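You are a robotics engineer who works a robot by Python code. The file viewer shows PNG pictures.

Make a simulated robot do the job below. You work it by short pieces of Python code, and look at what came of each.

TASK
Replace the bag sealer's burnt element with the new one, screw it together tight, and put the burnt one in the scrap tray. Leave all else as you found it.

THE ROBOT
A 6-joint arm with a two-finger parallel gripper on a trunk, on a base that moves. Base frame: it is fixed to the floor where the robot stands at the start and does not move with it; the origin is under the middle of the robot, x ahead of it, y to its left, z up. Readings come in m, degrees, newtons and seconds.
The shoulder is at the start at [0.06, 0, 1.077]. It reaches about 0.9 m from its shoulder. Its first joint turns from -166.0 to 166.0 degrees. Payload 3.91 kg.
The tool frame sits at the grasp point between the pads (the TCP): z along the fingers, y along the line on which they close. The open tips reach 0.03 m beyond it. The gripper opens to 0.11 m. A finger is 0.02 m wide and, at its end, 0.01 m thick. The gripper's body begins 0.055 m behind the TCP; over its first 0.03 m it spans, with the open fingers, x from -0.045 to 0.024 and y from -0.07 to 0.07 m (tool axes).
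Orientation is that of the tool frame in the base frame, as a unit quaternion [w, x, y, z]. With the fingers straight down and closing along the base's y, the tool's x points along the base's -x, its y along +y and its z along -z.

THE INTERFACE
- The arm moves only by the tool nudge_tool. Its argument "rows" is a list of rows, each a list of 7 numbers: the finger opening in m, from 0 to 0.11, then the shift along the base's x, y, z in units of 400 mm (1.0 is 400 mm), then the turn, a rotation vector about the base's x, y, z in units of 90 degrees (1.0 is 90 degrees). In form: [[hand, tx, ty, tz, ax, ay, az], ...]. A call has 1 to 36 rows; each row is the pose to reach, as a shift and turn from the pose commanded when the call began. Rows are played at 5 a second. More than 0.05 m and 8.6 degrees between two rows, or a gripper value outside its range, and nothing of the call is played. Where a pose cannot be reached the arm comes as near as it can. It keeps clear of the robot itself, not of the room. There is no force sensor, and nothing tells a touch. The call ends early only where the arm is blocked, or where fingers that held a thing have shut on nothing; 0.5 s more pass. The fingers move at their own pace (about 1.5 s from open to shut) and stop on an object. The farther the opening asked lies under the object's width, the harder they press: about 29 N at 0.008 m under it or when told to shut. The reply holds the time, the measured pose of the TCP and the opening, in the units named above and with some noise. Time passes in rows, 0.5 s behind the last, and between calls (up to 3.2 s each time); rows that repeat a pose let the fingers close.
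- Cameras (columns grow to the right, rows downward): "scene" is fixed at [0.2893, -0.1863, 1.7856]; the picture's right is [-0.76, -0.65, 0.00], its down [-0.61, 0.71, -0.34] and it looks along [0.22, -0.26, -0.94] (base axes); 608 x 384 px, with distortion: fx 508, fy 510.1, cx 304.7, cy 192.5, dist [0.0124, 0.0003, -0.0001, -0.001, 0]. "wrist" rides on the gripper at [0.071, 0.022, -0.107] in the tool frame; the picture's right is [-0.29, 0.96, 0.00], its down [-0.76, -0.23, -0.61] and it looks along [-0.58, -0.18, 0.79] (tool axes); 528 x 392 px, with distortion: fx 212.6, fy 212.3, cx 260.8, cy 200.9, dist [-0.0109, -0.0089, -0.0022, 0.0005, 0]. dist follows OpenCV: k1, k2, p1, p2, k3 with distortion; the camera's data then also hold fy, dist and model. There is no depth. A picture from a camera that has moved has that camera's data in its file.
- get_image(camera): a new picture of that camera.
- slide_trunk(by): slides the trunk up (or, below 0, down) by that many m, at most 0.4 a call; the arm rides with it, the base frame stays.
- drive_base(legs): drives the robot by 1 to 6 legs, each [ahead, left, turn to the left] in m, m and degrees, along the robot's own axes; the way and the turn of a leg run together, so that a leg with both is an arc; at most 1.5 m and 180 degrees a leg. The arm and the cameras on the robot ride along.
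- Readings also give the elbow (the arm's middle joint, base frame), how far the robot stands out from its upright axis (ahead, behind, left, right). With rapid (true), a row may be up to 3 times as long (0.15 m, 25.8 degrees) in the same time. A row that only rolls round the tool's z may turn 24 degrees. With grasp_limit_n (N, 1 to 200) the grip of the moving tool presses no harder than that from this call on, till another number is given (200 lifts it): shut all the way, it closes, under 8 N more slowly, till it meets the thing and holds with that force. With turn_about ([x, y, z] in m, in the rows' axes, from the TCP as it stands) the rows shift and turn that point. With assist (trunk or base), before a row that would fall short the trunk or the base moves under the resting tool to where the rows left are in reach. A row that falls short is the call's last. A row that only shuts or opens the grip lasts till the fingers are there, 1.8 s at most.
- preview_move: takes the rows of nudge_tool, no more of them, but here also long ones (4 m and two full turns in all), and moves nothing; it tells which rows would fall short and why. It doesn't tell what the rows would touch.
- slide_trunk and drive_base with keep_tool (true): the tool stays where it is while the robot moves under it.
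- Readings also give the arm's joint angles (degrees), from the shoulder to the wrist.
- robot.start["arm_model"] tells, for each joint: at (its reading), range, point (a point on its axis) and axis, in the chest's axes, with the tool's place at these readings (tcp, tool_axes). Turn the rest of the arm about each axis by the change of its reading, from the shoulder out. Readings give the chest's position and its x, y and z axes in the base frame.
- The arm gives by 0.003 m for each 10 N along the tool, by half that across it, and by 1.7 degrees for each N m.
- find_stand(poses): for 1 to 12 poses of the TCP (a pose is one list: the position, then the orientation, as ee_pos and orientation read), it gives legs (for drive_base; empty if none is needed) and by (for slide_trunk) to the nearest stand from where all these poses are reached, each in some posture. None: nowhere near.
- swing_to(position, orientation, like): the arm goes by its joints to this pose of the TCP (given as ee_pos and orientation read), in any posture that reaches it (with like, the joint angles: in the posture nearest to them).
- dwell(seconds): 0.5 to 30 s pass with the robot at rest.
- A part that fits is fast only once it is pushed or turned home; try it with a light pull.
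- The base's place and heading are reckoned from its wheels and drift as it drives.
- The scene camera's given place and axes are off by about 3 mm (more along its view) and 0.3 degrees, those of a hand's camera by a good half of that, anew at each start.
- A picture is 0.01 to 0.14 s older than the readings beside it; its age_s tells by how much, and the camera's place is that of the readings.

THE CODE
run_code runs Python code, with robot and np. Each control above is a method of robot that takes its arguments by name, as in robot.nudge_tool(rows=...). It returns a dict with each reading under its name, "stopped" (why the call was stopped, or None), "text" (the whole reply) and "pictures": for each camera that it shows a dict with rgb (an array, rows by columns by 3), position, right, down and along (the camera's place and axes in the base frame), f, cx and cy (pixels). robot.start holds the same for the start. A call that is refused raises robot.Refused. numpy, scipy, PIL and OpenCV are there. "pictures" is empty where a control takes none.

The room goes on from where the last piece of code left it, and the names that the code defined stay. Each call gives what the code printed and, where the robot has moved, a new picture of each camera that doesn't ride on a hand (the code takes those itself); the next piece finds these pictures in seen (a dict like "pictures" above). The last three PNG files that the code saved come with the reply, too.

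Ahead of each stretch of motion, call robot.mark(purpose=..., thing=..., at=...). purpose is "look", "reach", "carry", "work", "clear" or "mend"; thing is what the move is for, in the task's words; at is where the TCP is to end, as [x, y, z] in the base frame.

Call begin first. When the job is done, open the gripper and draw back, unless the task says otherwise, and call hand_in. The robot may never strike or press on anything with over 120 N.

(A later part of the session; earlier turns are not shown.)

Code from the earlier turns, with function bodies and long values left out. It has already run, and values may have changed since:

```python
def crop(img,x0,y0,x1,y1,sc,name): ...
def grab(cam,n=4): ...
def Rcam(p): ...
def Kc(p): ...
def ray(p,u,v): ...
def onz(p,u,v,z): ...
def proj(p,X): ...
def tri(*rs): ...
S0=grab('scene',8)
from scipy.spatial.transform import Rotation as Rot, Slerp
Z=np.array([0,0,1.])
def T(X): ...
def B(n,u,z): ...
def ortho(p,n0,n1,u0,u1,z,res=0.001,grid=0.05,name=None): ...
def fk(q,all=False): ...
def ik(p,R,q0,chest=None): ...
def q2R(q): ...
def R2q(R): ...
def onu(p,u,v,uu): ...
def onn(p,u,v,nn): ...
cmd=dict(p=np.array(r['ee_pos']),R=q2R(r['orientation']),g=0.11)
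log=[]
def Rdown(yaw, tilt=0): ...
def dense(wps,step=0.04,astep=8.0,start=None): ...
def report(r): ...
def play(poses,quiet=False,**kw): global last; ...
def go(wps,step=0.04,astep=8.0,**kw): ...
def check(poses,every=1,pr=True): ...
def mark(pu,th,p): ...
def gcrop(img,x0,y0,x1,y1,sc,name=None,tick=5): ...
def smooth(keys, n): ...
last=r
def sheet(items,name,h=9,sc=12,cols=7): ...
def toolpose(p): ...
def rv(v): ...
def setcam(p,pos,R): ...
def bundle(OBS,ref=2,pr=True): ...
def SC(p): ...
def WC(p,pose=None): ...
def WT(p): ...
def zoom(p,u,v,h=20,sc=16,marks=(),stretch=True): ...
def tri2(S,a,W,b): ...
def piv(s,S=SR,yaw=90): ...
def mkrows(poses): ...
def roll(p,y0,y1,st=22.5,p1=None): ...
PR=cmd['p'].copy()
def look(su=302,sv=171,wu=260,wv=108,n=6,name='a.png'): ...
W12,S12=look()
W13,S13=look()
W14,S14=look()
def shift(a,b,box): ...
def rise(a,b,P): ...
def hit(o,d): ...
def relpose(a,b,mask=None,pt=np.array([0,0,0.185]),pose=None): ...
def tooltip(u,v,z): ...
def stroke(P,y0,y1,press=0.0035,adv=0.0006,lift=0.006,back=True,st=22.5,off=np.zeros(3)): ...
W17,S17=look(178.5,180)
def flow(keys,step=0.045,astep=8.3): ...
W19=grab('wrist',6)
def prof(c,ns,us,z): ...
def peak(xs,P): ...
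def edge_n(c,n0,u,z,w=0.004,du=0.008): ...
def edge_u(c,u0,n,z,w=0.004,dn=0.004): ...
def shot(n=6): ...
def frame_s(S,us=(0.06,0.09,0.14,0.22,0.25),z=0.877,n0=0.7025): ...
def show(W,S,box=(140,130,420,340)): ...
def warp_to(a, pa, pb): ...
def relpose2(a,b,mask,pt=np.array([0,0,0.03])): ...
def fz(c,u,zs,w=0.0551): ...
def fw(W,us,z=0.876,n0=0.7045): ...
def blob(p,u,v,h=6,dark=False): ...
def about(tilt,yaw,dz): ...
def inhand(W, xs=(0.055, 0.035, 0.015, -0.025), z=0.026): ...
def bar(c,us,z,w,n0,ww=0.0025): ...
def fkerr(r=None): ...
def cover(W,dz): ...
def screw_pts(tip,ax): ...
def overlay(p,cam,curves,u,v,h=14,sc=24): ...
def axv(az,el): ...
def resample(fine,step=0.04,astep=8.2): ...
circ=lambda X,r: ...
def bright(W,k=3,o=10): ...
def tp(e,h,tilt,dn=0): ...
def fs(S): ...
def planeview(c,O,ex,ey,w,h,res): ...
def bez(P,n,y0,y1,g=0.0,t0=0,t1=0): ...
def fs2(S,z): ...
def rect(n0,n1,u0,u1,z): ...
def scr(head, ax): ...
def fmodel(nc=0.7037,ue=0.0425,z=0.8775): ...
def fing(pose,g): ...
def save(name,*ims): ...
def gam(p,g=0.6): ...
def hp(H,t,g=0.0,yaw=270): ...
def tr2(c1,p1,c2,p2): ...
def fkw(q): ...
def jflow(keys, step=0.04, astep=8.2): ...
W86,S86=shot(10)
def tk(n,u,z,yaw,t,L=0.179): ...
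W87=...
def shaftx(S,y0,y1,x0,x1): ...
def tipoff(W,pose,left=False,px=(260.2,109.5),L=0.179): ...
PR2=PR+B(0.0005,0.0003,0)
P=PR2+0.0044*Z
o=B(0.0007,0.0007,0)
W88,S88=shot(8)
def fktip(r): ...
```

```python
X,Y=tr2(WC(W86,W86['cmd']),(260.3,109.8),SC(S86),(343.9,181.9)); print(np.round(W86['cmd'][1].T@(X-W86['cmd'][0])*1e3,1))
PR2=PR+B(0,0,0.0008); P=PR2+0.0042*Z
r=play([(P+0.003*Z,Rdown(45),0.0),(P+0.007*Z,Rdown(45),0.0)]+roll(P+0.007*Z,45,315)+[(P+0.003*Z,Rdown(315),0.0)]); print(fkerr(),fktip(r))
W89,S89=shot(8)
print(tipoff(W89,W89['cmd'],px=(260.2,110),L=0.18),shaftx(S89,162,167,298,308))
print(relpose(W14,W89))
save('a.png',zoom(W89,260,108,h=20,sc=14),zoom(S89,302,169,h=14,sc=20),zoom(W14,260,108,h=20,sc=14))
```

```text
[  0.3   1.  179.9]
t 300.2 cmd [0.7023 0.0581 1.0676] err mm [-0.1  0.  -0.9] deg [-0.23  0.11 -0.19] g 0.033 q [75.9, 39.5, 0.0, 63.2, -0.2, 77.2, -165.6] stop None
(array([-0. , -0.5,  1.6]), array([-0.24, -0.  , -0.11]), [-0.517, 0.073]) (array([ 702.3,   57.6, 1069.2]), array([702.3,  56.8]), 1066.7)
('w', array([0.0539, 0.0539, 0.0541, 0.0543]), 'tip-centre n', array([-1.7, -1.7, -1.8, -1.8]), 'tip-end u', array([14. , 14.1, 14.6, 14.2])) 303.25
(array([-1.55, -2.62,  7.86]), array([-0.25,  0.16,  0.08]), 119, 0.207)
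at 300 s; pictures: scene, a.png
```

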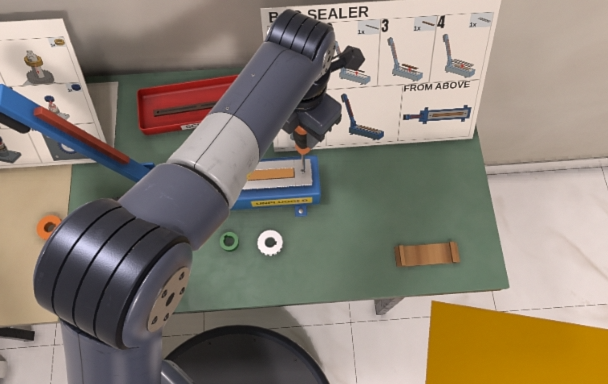

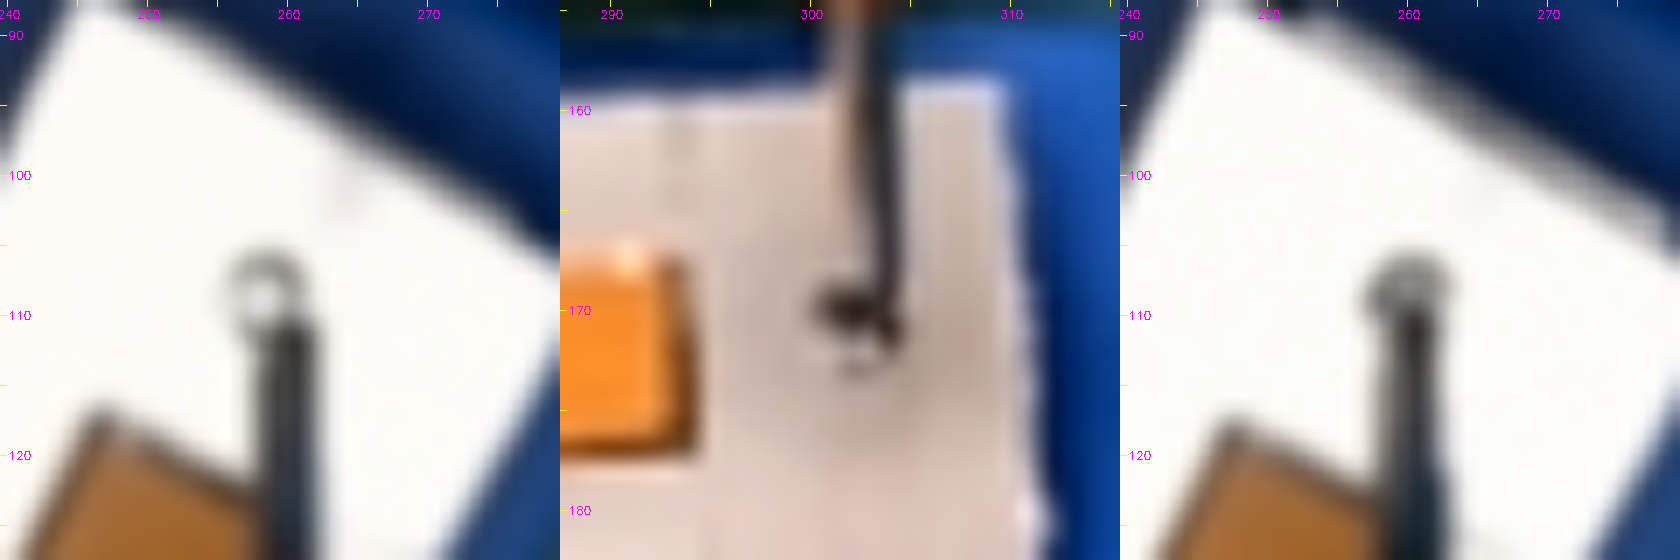

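```python
PR2=PR+B(0.0006,0.0004,0.0015); P=PR2+0.0042*Z; o=B(0.0011,0.0011,0)
r=play([(P+o+0.0025*Z,Rdown(315),0.0),(P+o,Rdown(315),0.0),(P+o-0.002*Z,Rdown(315),0.0)]); print(fkerr(),fktip(r))
W90,S90=shot(8)
print(tipoff(W90,(P,Rdown(315)),px=(260.2,110),L=0.18),shaftx(S90,162,167,298,308))
print(relpose(W14,W90))
save('a.png',zoom(W90,260,108,h=20,sc=14),zoom(S90,302,169,h=14,sc=20),zoom(W14,260,108,h=20,sc=14))
d=relpose(W14,W90)[0]
if np.hypot(d[0]-0.64,d[1]+0.64)<1.0:
    r=play([(P-0.0035*Z,Rdown(315),0.0)]+roll(P-0.0035*Z,315,45,22.5,P-0.0041*Z)); print(fkerr(),fktip(r))
    W91,S91=shot(8); print(relpose(W88,W91))
    save('b.png',zoom(W91,260,108,h=20,sc=14),zoom(S91,302,169,h=14,sc=20),zoom(W91,260,165,h=70,sc=4,stretch=False))
```

```text
t 301.1 cmd [0.704  0.0596 1.0633] err mm [-0.2 -1.   2.7] deg [-0.11 -0.11 -0.19] g 0.033 q [75.7, 39.7, 0.0, 63.3, -0.1, 76.9, -165.4] stop None
(array([-0.2, -0.4,  3.5]), array([-0.16, -0.05, -0.13]), [-0.517, 0.073]) (array([ 703.8,   59.2, 1066.7]), array([704. ,  58.7]), 1066.0)
('w', array([0.0539, 0.0539, 0.0542, 0.0542]), 'tip-centre n', array([0.2, 0.2, 0.2, 0.2]), 'tip-end u', array([15.6, 15.5, 15.7, 15.6])) 302.34
(array([ 0.62, -1.13,  5.4 ]), array([-0.21,  0.18,  0.08]), 119, 0.186)
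t 304.2 cmd [0.7029 0.0585 1.0612] err mm [-0.3 -0.7  3.3] deg [ 0.24 -0.24 -0.17] g 0.033 q [76.0, 39.8, 0.0, 63.5, 0.4, 76.6, 104.1] stop None
(array([ 0.3, -0.1,  3.5]), array([ 0.26, -0.3 , -0.05]), [-0.517, 0.073]) (array([ 703.2,   58.4, 1064.7]), array([704.2,  59.2]), 1064.5)
(array([-0.07, -0.03, -1.61]), array([ 0.16, -0.02, -0.4 ]), 126, 0.041)
at 304 s; pictures: scene, a.png, b.png
```

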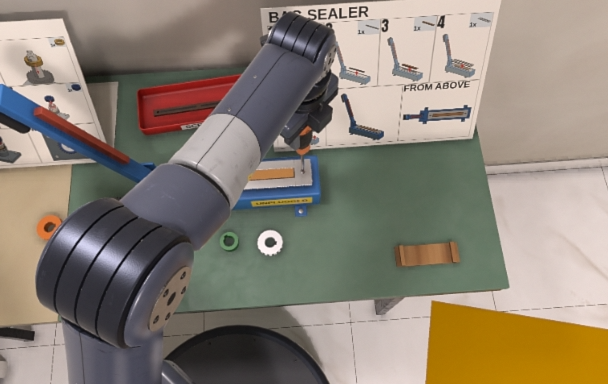

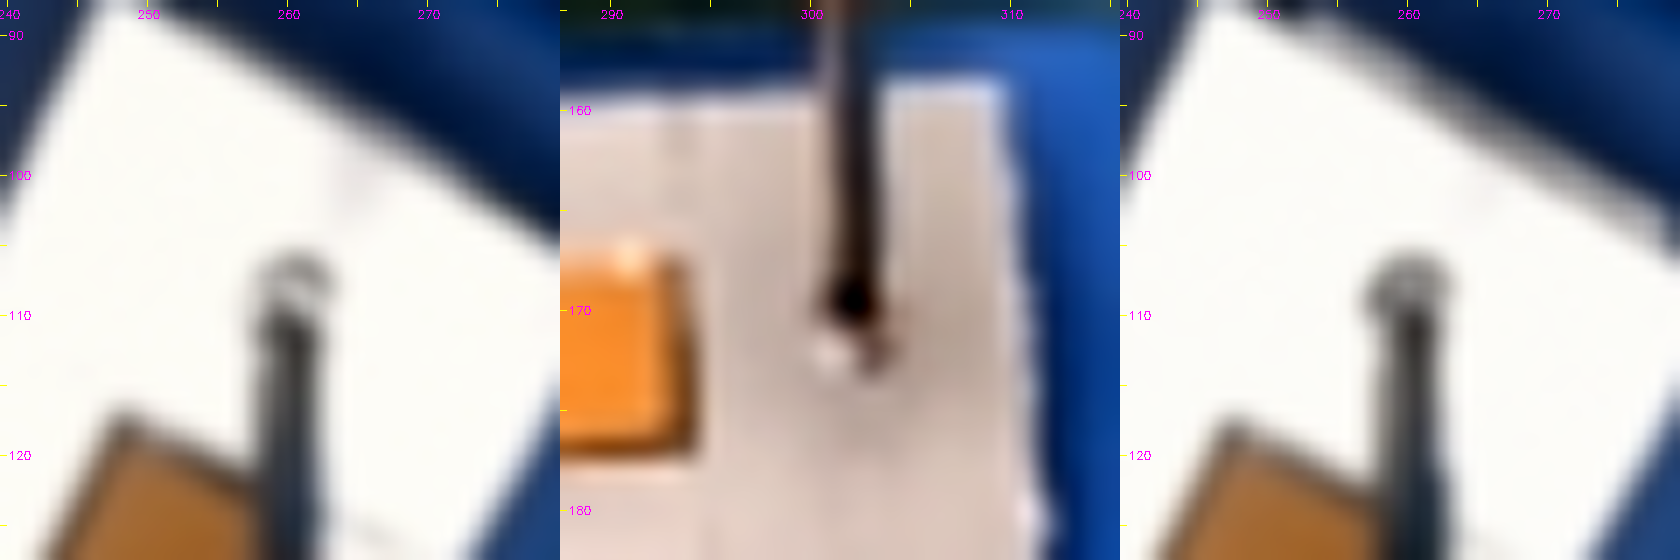

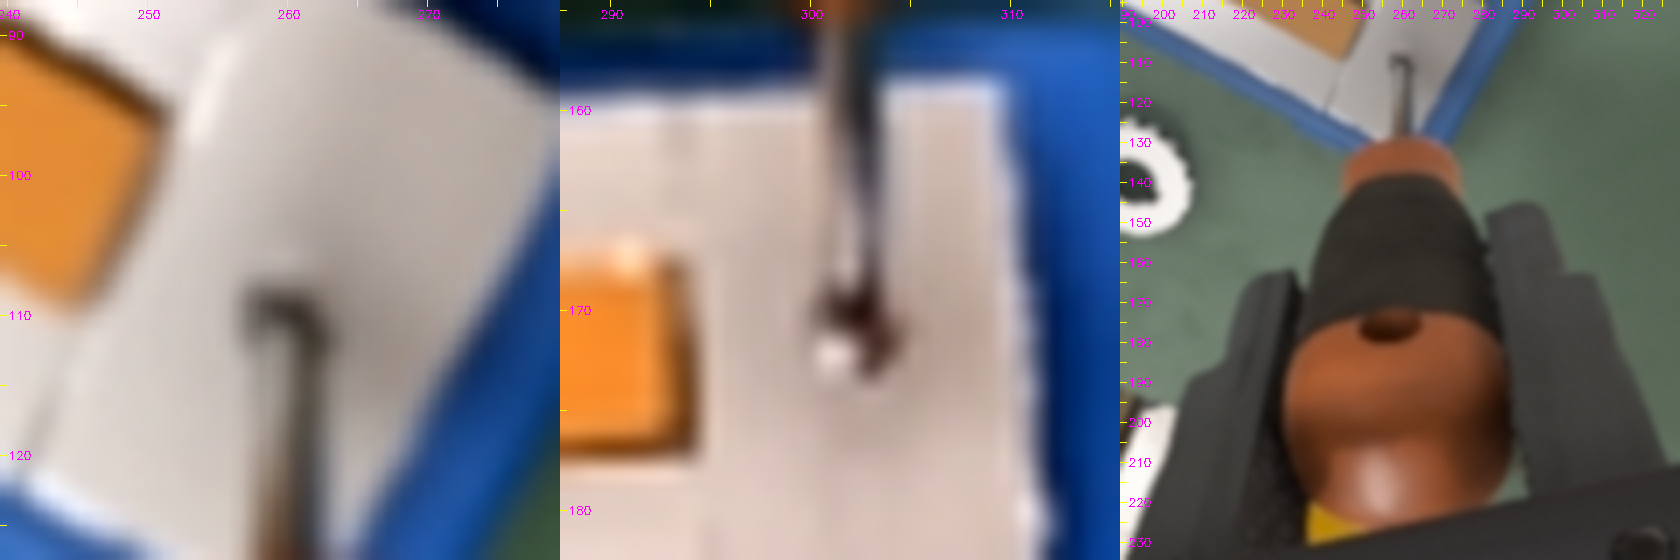

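```python
def tstroke(P,y0,y1,off,press=0.0035,adv=-0.0006,lift=0.006,st=22.5):
    ps=[(P+0.002*Z,Rdown(y1),0.0),(P+off+lift*Z,Rdown(y1),0.0)]+roll(P+off+lift*Z,y1,y0)
    ps+=[(P+off+0.001*Z,Rdown(y0),0.0),(P+off-0.002*Z,Rdown(y0),0.0),(P-press*Z,Rdown(y0),0.0)]+roll(P-press*Z,y0,y1,st,P+(adv-press)*Z)
    return play(ps)
P=B(0.7029,0.0585,1.0636); Wp=W91; ends=[W91]
mark('work','right screw',P-0.0035*Z)
for i in range(3):
    r=tstroke(P,315,45,o); W,S=shot(8); d=relpose(Wp,W); print(fkerr()[:2],fktip(r),d,np.round(shift(Wp,W,(240,165,280,190)),2)); ends.append(W); Wp=W
    P=P+d[0][2]/1e3*Z
    if not -0.9<d[0][2]<-0.35: break
save('b.png',zoom(W,260,108,h=20,sc=14),zoom(S,302,169,h=14,sc=20),zoom(W,260,165,h=70,sc=4,stretch=False))
```

```text
t 310.6 cmd [0.7029 0.0585 1.0595] err mm [-0.3  1.4  4.8] deg [ 0.   -0.16 -0.05] g 0.033 q [75.8, 39.7, 0.0, 63.7, 0.2, 76.3, 104.1] stop None
(array([0.9, 0.9, 5. ]), array([-0.01, -0.37,  0.2 ])) (array([ 703.8,   59.4, 1064.5]), array([705. ,  59.4]), 1064.3) (array([-0.03,  0.04, -0.65]), array([-0.25, -0.  ,  0.21]), 135, 0.041) [-0.06  0.01  1.  ]
t 316.9 cmd [0.7029 0.0585 1.0589] err mm [ 0.5 -0.1  4.3] deg [ 0.24 -0.24  0.29] g 0.033 q [75.9, 39.9, 0.0, 63.6, 0.3, 76.4, 103.9] stop None
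(array([0.7, 0.4, 4.4]), array([ 0.18, -0.25,  0.27])) (array([ 703.6,   58.9, 1063.2]), array([704.4,  59.4]), 1063.2) (array([-0.14,  0.15, -0.64]), array([0.21, 0.12, 0.2 ]), 122, 0.037) [-0.04  0.05  1.  ]
t 323.2 cmd [0.7029 0.0585 1.0582] err mm [0.4 0.1 4.2] deg [ 0.24 -0.24 -0.05] g 0.033 q [75.9, 40.0, 0.0, 63.5, 0.3, 76.5, 104.2] stop None
(array([0.9, 0.3, 4.6]), array([ 0.23, -0.17, -0.03])) (array([ 703.8,   58.8, 1062.9]), array([704.3,  59.5]), 1062.4) (array([-0.08, -0.01, -0.59]), array([ 0.03, -0.01, -0.37]), 126, 0.041) [-0.01  0.    1.  ]
at 323 s; pictures: scene, b.png
```

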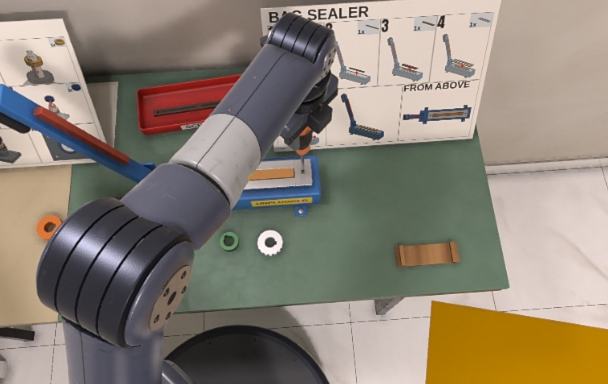

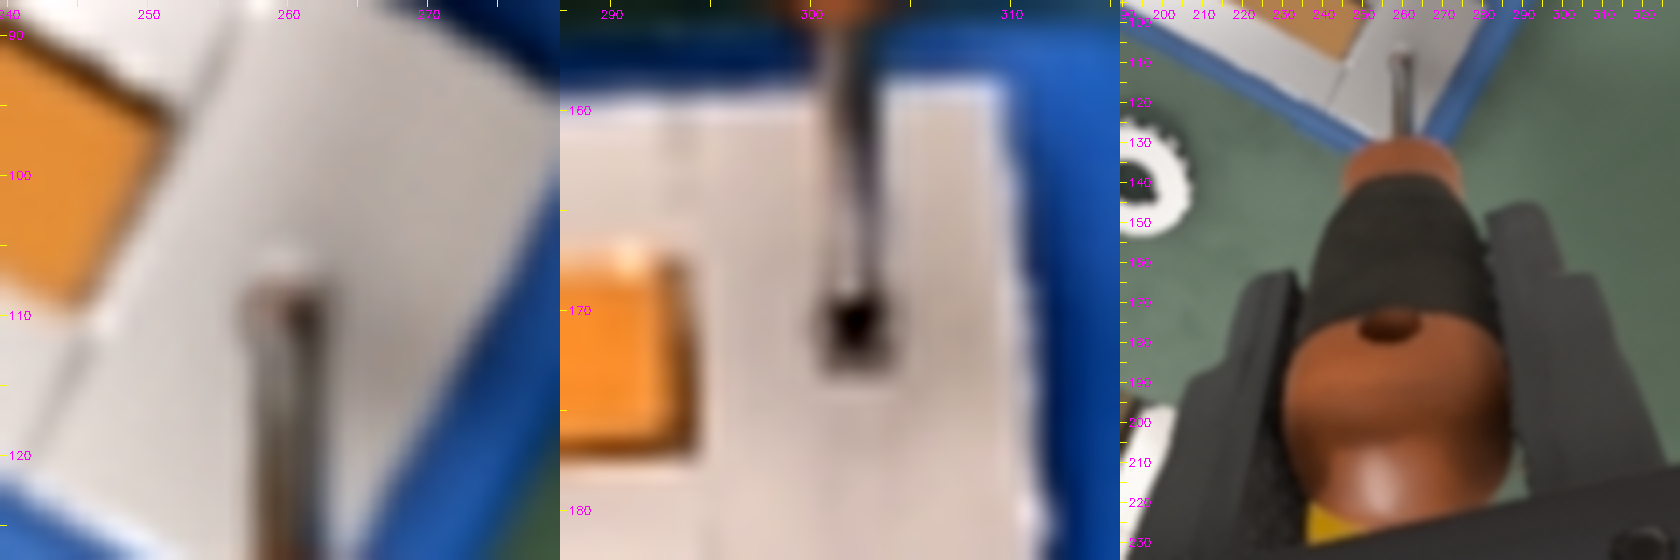

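```python
def hole(W):
    I=W['rgb'][168:192,238:275].astype(float); R=I[...,0]; G=I[...,1]+1
    w=np.clip(R/G-np.percentile(R/G,80),0,None); w=np.minimum(w,np.percentile(w,93)); yy,xx=np.mgrid[168:192,238:275]; return round(float((w*xx).sum()/w.sum()),1),round(float((w*yy).sum()/w.sum()),1)
def status(W):
    e=fkerr(); return f"z {fktip(last)[0][2]} defl {e[0][2]} twist {e[1][2]} g {last['gripper_width']} hand {np.round(shift(W91,W,(243,168,272,186)),2)}"
def wind(P,y0,y1,off,press=0.0035,lift=0.006):
    return [(P+0.002*Z,Rdown(y1),0.0),(P+off+lift*Z,Rdown(y1),0.0)]+roll(P+off+lift*Z,y1,y0)+[(P+off+0.001*Z,Rdown(y0),0.0),(P+off-0.002*Z,Rdown(y0),0.0),(P-press*Z,Rdown(y0),0.0)]
r=tstroke(P,315,45,o); W,S=shot(8); d=relpose(Wp,W); print(status(W),d); ends.append(W); Wp=W; P=P+d[0][2]/1e3*Z
if -0.8<d[0][2]<-0.45:
    r=play(wind(P,315,45,o,0.004)+roll(P-0.004*Z,315,135,22.5,P-0.0044*Z)); W,S=shot(8); print(status(W))
    if abs(fkerr()[1][2])<0.5 and abs(shift(W91,W,(243,168,272,186))[0])<0.5:
        r=play(roll(P-0.0044*Z,135,45,22.5,P-0.0046*Z)); W,S=shot(8); d=relpose(Wp,W); print(status(W),d); ends.append(W); Wp=W; P=P+d[0][2]/1e3*Z
save('b.png',zoom(W,260,108,h=20,sc=14),zoom(S,302,169,h=14,sc=20),zoom(W,260,165,h=70,sc=4,stretch=False))
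```

```text
t 329.6 cmd [0.7029 0.0585 1.0576] err mm [ 0.4 -0.3  4.2] deg [ 0.41 -0.08  0.29] g 0.033 q [75.9, 40.0, 0.0, 63.5, 0.3, 76.4, 104.0] stop None
z 1062.9 defl 5.2 twist 0.17 g 0.033 hand [-0.02  0.09  1.  ] (array([ 0.  ,  0.04, -0.67]), array([-0.02,  0.02,  0.24]), 124, 0.04)
t 334.9 cmd [0.7029 0.0585 1.0567] err mm [-0.8  0.8  4.7] deg [-0.11 -0.23  0.45] g 0.033 q [75.9, 39.7, 0.0, 64.1, 0.1, 75.8, 13.8] stop None
z 1062.3 defl 5.6 twist 0.42 g 0.033 hand [-0.09  0.68  0.94]
t 336.3 cmd [0.7029 0.0585 1.0565] err mm [-0.1  0.4  5.5] deg [ 0.24 -0.4   0.18] g 0.033 q [75.9, 39.9, 0.0, 63.8, 0.3, 76.1, 104.0] stop None
z 1062.1 defl 5.7 twist 0.17 g 0.033 hand [-0.05  0.09  1.  ] (array([-0.1 ,  0.12, -0.62]), array([-0.01, -0.09, -0.04]), 121, 0.029)
at 336 s; pictures: scene, b.png
```

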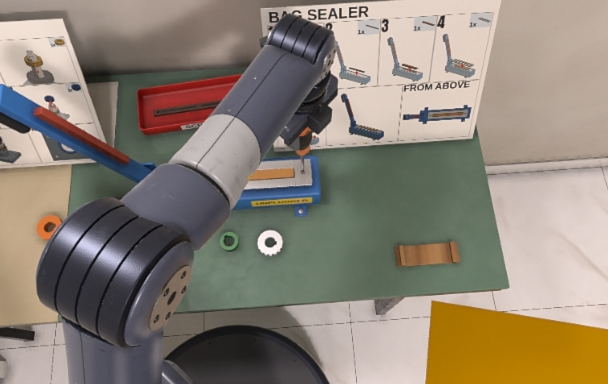

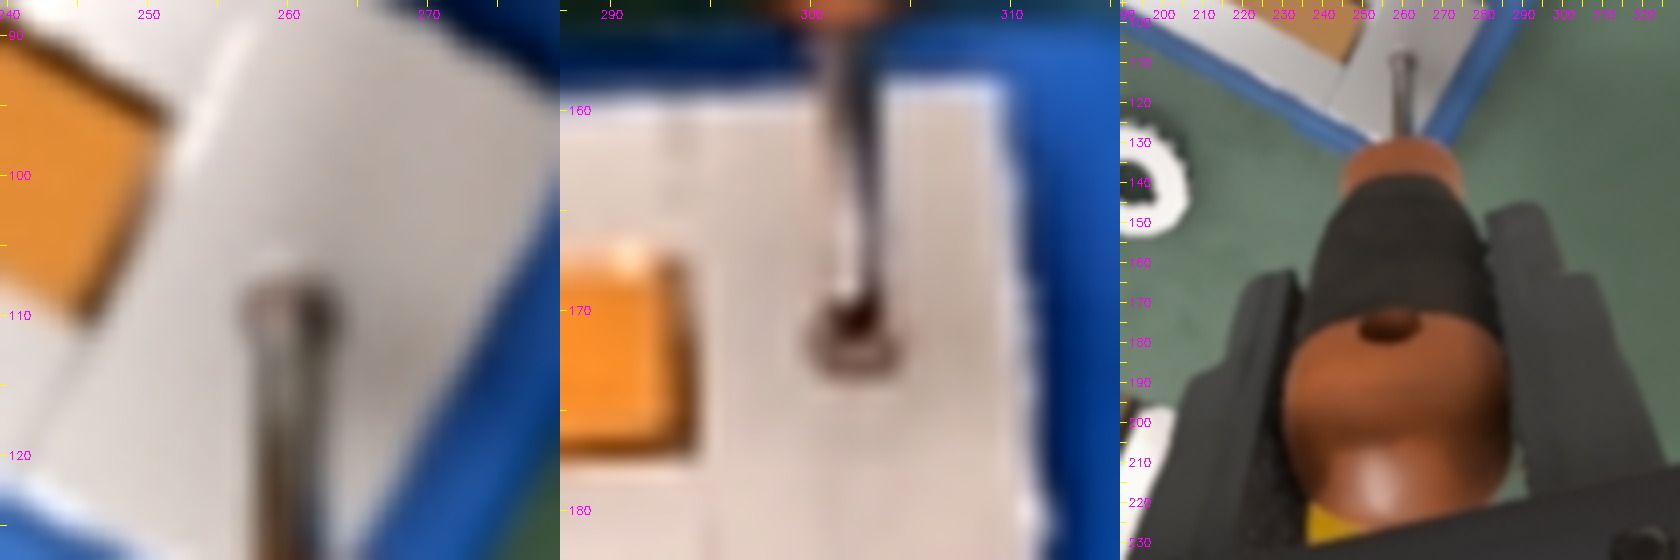

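```python
def holex(W):
    I=np.log(W['rgb'][172:184,236:280,0].astype(float)+5).mean(0); k=np.r_[np.ones(5),-np.ones(12)*10/12,np.ones(5)]; s=np.convolve(I,k,'valid'); j=int(np.argmax(s[1:-1]))+1
    return round(236+10.5+j+0.5*(s[j-1]-s[j+1])/(s[j-1]-2*s[j]+s[j+1]),1)
def twist(): 
    a=fkerr()[1][2]; b=np.degrees(Rot.from_matrix(q2R(last['orientation'])@cmd['R'].T).as_rotvec()[2]); return round(float(a+b)/2,2)
def status(W): return f"z {fktip(last)[0][2]} defl {fkerr()[0][2]} twist {twist()} g {last['gripper_width']} hole {holex(W)}"
print([holex(w) for w in ends],holex(W89),holex(W87),holex(W19))
fin=[]; Q=P-0.006*Z; y=270
r=play(wind(P,315,45,o,0.006)+roll(Q,315,270,15))
while True:
    W,S=shot(4); fin.append((y,W,S)); print(y,status(W))
    if twist()>0.65 or abs(holex(W)-holex(W91))>1.5 or y<=45: break
    r=play(roll(Q,y,y-45,15),quiet=True); y-=45
save('b.png',zoom(W,260,108,h=20,sc=14),zoom(S,302,169,h=14,sc=20),zoom(W,260,165,h=70,sc=4,stretch=False))
```

```text
[np.float64(256.4), np.float64(256.4), np.float64(256.3), np.float64(256.4), np.float64(256.4), np.float64(256.4)] 257.2 255.8 254.6
t 340.6 cmd [0.7029 0.0585 1.0544] err mm [0.1 0.5 7.5] deg [ 0.12 -0.3   0.47] g 0.033 q [75.9, 40.0, 0.0, 63.8, 0.2, 76.1, -121.3] stop None
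270 z 1061.2 defl 6.7 twist 0.48 g 0.033 hole 258.9
at 341 s; pictures: scene, b.png
```

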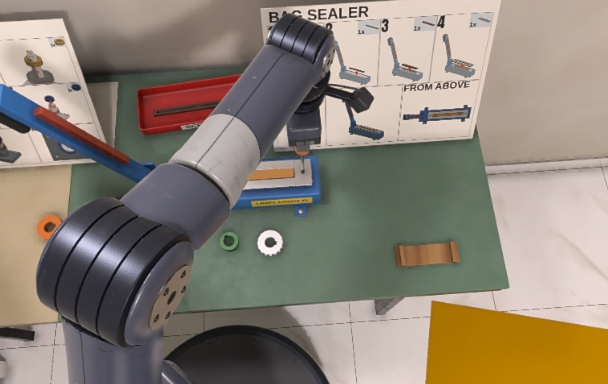

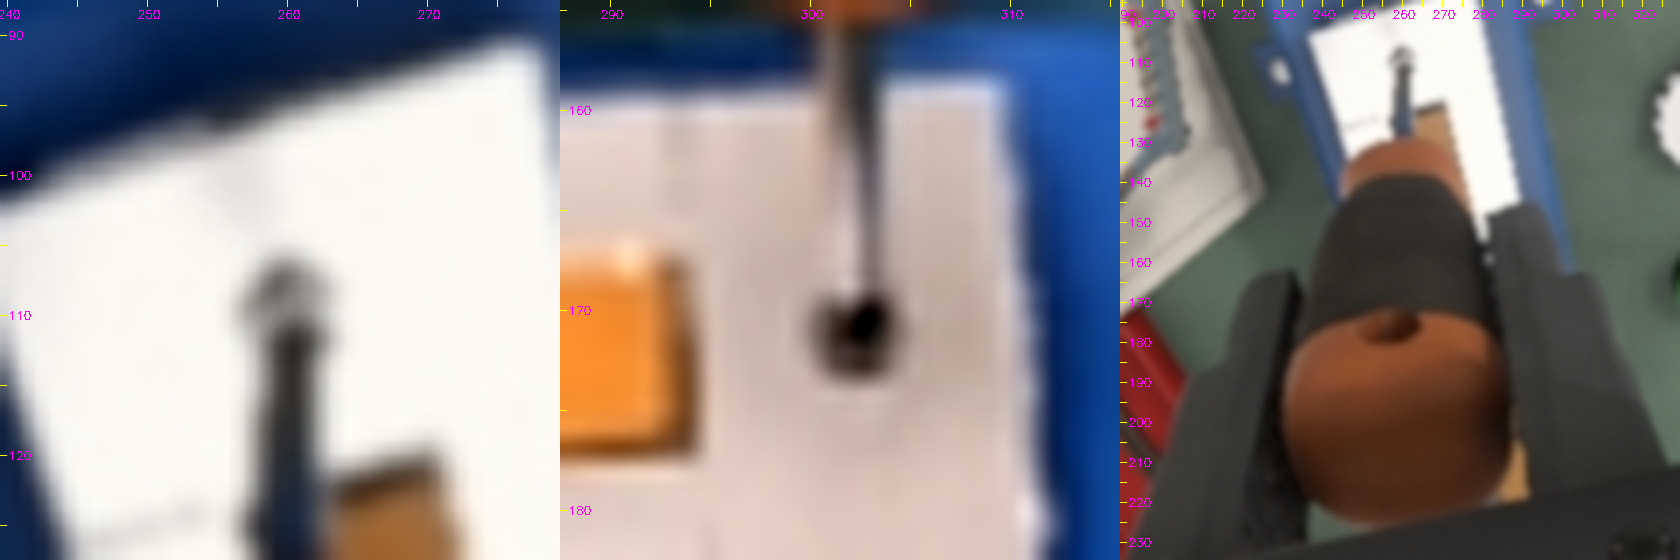

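```python
def ring(W):
    I=W['rgb'].astype(float); A=(I[...,0]-I[...,2]); out=[]
    for x in (240,277):
        a=A[165:195,x-1:x+2].mean(1); g=np.diff(a); j=int(np.argmax(g[2:-2]))+2; w=np.clip(g[j-2:j+3],0,None); out.append(round(float(165.5+(w*np.arange(j-2,j+3)).sum()/w.sum()),1))
    return out
def status(W): return f"z {fktip(last)[0][2]} defl {fkerr()[0][2]} twist {twist()} g {last['gripper_width']} ring {ring(W)}"
print([ring(w) for w in (W19,W86,W87,W89,W91,fin[0][1])])
r0=ring(W91)
while y>45:
    r=play(roll(Q,y,y-45,15),quiet=True); y-=45
    W,S=shot(4); fin.append((y,W,S)); print(y,status(W))
    if twist()>0.8 or np.abs(np.subtract(ring(W),r0)).max()>1.0: break
save('b.png',zoom(W,260,108,h=20,sc=14),zoom(S,302,169,h=14,sc=20),zoom(W,260,165,h=70,sc=4,stretch=False))
```

```text
[[185.4, 179.5], [177.3, 175.2], [176.7, 174.6], [176.8, 174.6], [176.8, 174.6], [176.7, 174.7]]
225 z 1061.4 defl 6.9 twist 0.4 g 0.033 ring [177.2, 174.7]
180 z 1061.0 defl 6.6 twist 0.33 g 0.033 ring [177.2, 174.8]
135 z 1060.6 defl 6.2 twist 0.41 g 0.033 ring [176.8, 174.7]
90 z 1061.4 defl 6.9 twist 0.32 g 0.033 ring [176.8, 174.7]
45 z 1061.0 defl 6.6 twist 0.46 g 0.033 ring [177.3, 174.7]
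at 346 s; pictures: scene, b.png
```

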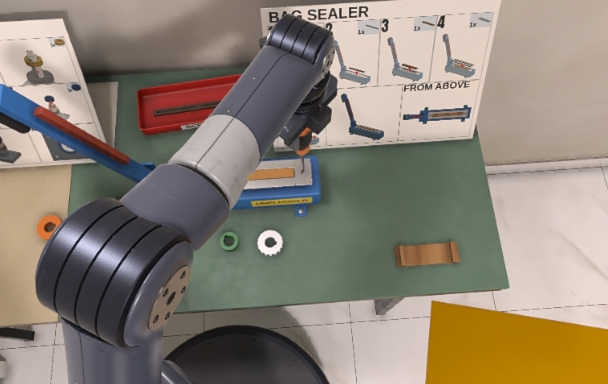

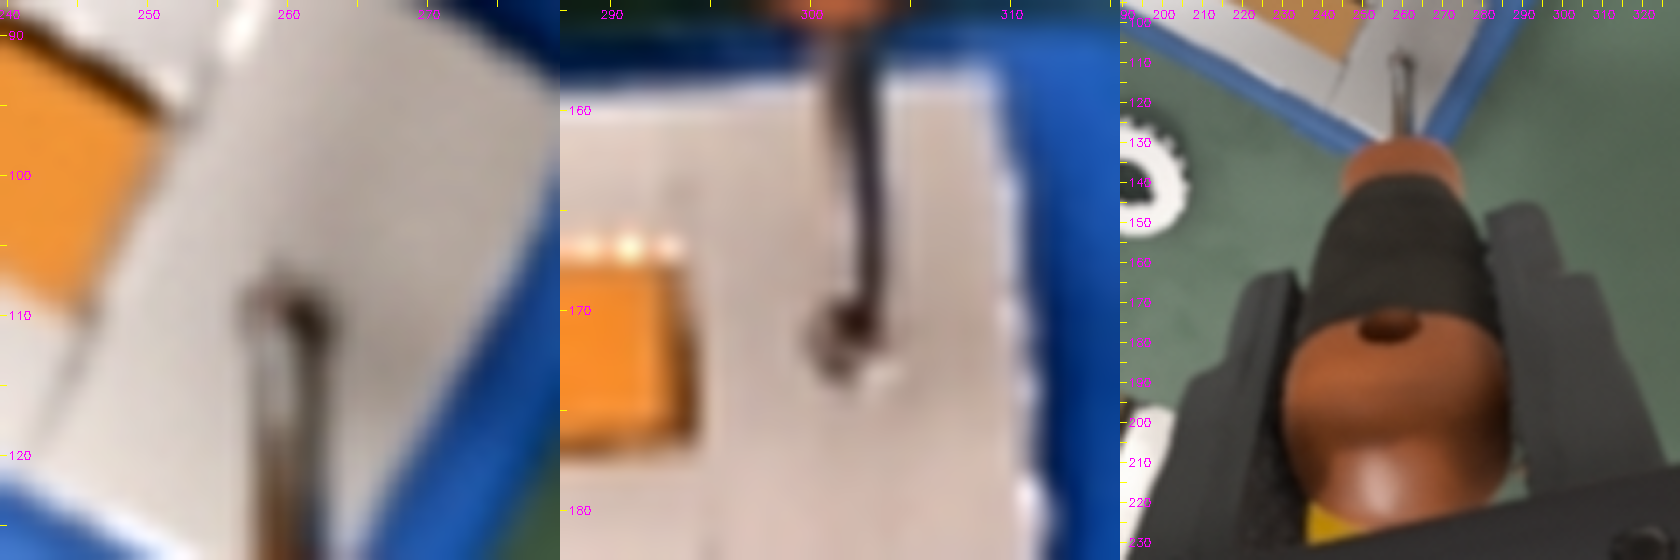

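```python
d=relpose(Wp,W); print(d, relpose(W91,W), shift(Wp,W,(243,168,272,186)))
for y_,W_,S_ in fin: print(y_,frame_s(S_,(0.046,0.07,0.09,0.11,0.13)))
print(frame_s(S0,(0.046,0.07,0.09,0.11,0.13)))
W92,S92=shot(10)
save('a.png',gcrop(Wp['rgb'],130,20,330,200,4,tick=10),gcrop(W92['rgb'],130,20,330,200,4,tick=10))
save('b.png',gcrop(S91['rgb'],240,145,325,200,9),gcrop(S92['rgb'],240,145,325,200,9))
```

```text
(array([ 0.12, -0.12, -0.58]), array([-0.16, -0.07,  0.31]), 128, 0.053) (array([-0.2 ,  0.19, -3.78]), array([-0.2 , -0.03,  0.56]), 133, 0.077) [-0.0717  0.0632  0.9998]
270 ([0.7018, 0.7021, 0.7025, 0.7026, 0.7026], 0.0413)
225 ([0.702, 0.7021, 0.7025, 0.7026, 0.7026], 0.0414)
180 ([0.7022, 0.7024, 0.7028, 0.7028, 0.7028], 0.0413)
135 ([0.7025, 0.7028, 0.703, 0.7029, 0.7029], 0.0413)
90 ([0.7031, 0.7031, 0.7033, 0.7032, 0.7031], 0.0413)
45 ([0.7028, 0.7031, 0.7034, 0.7033, 0.7032], 0.0413)
([0.7022, 0.7021, 0.7024, 0.7024, 0.7024], 0.0413)
at 346 s; pictures: a.png, b.png
```

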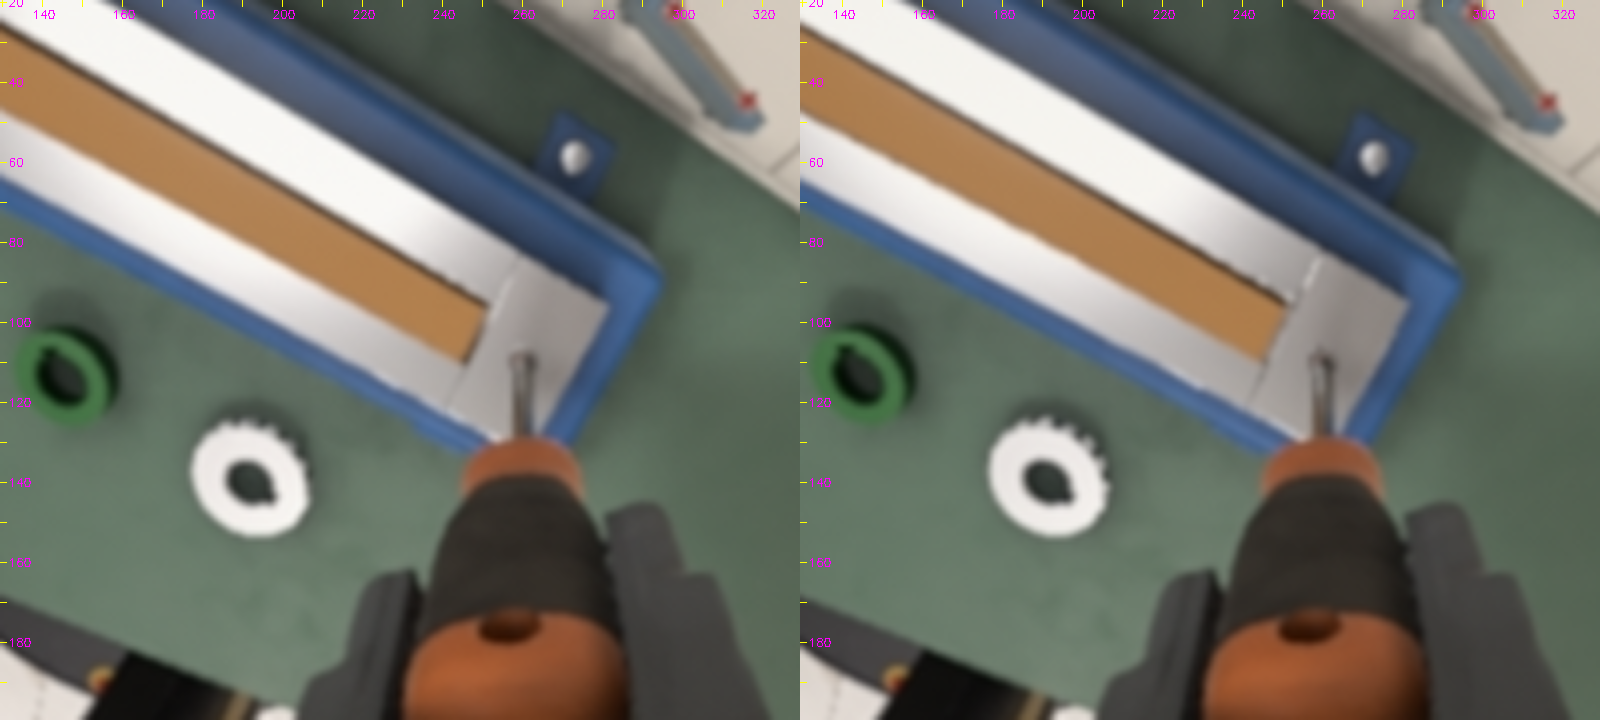

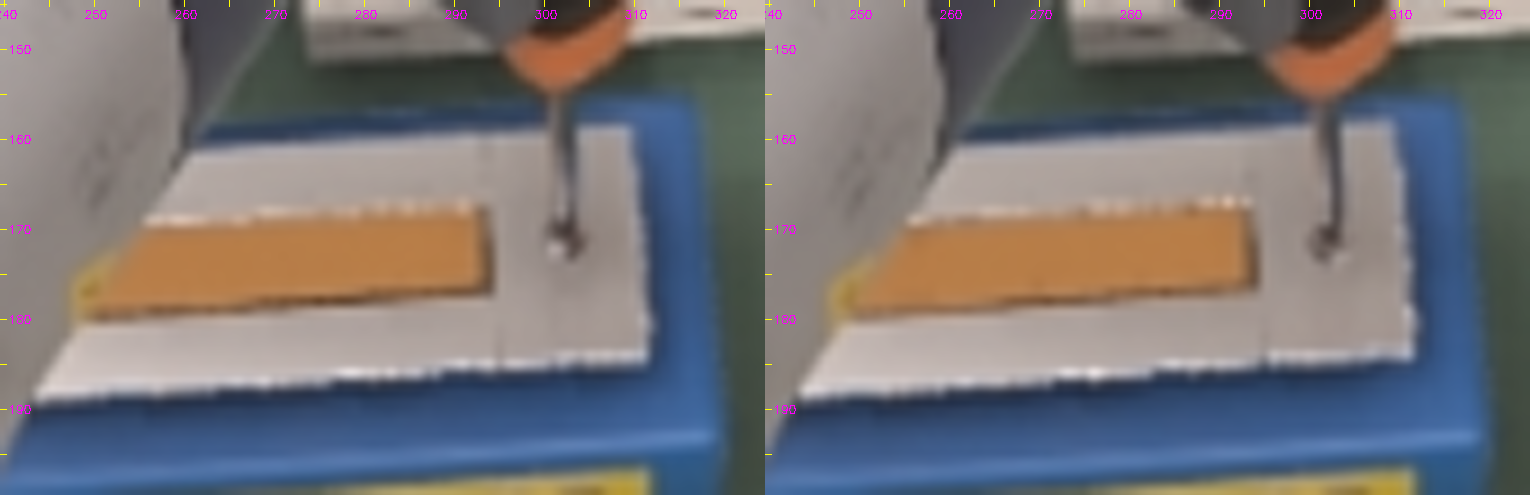

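```python
P=P+d[0][2]/1e3*Z; Wp=W92; Q=P-0.006*Z; y=270; fin2=[]
r=play(wind(P,315,45,o,0.006)+roll(Q,315,270,15))
while True:
    W,S=shot(4); fin2.append((y,W,S)); ref=[w for y_,w,s in fin if y_==y][0]; dz=relpose(ref,W)
    print(y,status(W),dz[:2],frame_s(S,(0.046,0.07,0.11))[0])
    if twist()>0.8 or np.abs(np.subtract(ring(W),r0)).max()>1.0 or y<=45 or dz[0][2]>-0.4: break
    r=play(roll(Q,y,y-45,15),quiet=True); y-=45
save('b.png',zoom(W,260,108,h=20,sc=14),zoom(S,302,169,h=14,sc=20),zoom(W,260,165,h=70,sc=4,stretch=False))
```

```text
t 349.9 cmd [0.7029 0.0585 1.0538] err mm [0.8 1.2 6.2] deg [ 0.02 -0.26  0.21] g 0.033 q [75.9, 40.0, 0.0, 63.8, 0.1, 76.0, -121.1] stop None
270 z 1061.2 defl 7.3 twist 0.27 g 0.033 ring [177.2, 174.7] (array([ 0.15, -0.21, -0.61]), array([-0.02, -0.03, -0.29])) [0.7027, 0.7032, 0.7034]
225 z 1060.6 defl 6.8 twist 0.35 g 0.033 ring [177.3, 174.7] (array([-0.06, -0.25, -0.64]), array([-0.11, -0.09, -0.1 ])) [0.7026, 0.7032, 0.7036]
180 z 1061.0 defl 7.1 twist 0.53 g 0.033 ring [176.8, 175.2] (array([-0.36, -0.19, -0.65]), array([ 0.03, -0.31,  0.23])) [0.7026, 0.7032, 0.7037]
135 z 1060.4 defl 6.6 twist 0.77 g 0.033 ring [176.8, 174.7] (array([-0.26,  0.02, -0.43]), array([-0.07,  0.03,  0.42])) [0.7026, 0.7032, 0.7037]
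90 z 1060.1 defl 6.2 twist 0.8 g 0.0312 ring [177.8, 174.4] (array([-0.35, -0.32, -0.97]), array([-0.12,  0.19,  0.54])) [0.7026, 0.7032, 0.7039]
45 z 1059.3 defl 5.5 twist 1.31 g 0.0312 ring [178.6, 174.6] (array([-0.59, -0.57, -1.19]), array([-0.09, -0.08,  0.76])) [0.7026, 0.7034, 0.704]
at 355 s; pictures: scene, b.png
```

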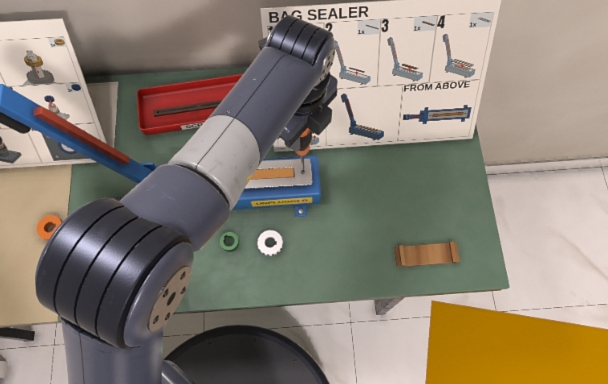

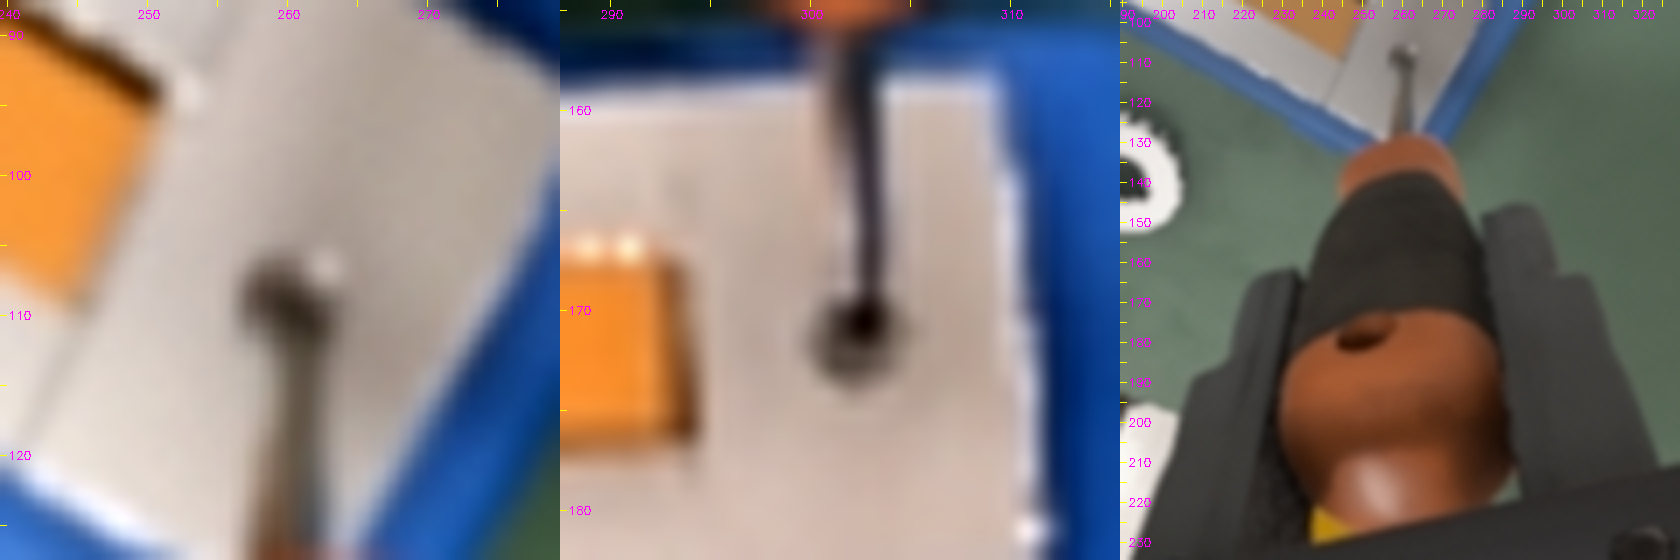

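```python
W93,S93=shot(12)
save('a.png',np.vstack([gcrop(W91['rgb'],40,0,330,150,5,tick=10),gcrop(W93['rgb'],40,0,330,150,5,tick=10)]))
save('b.png',gcrop(S91['rgb'],225,145,325,205,8),gcrop(S93['rgb'],225,145,325,205,8))
p91=(B(0.7029,0.0585,1.0638),Rdown(45))
for W in (W91,ends[-1],W92,W93):
    d_=relpose(W91,W); c0=p91[0]+p91[1]@[0,0,0.185]; Rr=rv(np.radians(B(*d_[1]))); pose=(c0+B(*d_[0])/1e3+Rr@(p91[0]-c0),Rr@p91[1])
    print(bar(WC(W,pose),(0.05,0.09,0.13,0.17,0.2,0.23,0.25),0.8775,0.0548,0.7035,0.004))
for S in (S91,S92,S93): print(frame_s(S,(0.046,0.06,0.08,0.1,0.12,0.13)))
```

```text
[(0.0549, 0.7026), (0.0548, 0.7027), (0.0544, 0.7031), (0.0544, 0.7033), (0.0542, 0.7034), (0.054, 0.7035), (0.0544, 0.7038)]
[(0.055, 0.7025), (0.0548, 0.7027), (0.0544, 0.7031), (0.0543, 0.7034), (0.0542, 0.7034), (0.054, 0.7035), (0.0545, 0.7038)]
[(0.055, 0.7037), (0.0549, 0.7033), (0.0545, 0.7031), (0.0546, 0.7028), (0.0546, 0.7024), (0.0545, 0.702), (0.0565, 0.7027)]
[(0.0547, 0.7039), (0.0549, 0.7036), (0.0547, 0.7036), (0.0549, 0.7036), (0.055, 0.7035), (0.0547, 0.7031), (0.0546, 0.703)]
([0.7018, 0.702, 0.7025, 0.7026, 0.7026, 0.7027], 0.0413)
([0.7028, 0.7029, 0.7031, 0.7033, 0.7033, 0.7032], 0.0413)
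([0.7025, 0.7028, 0.7033, 0.704, 0.7042, 0.7043], 0.0411)
at 355 s; pictures: a.png, b.png
```

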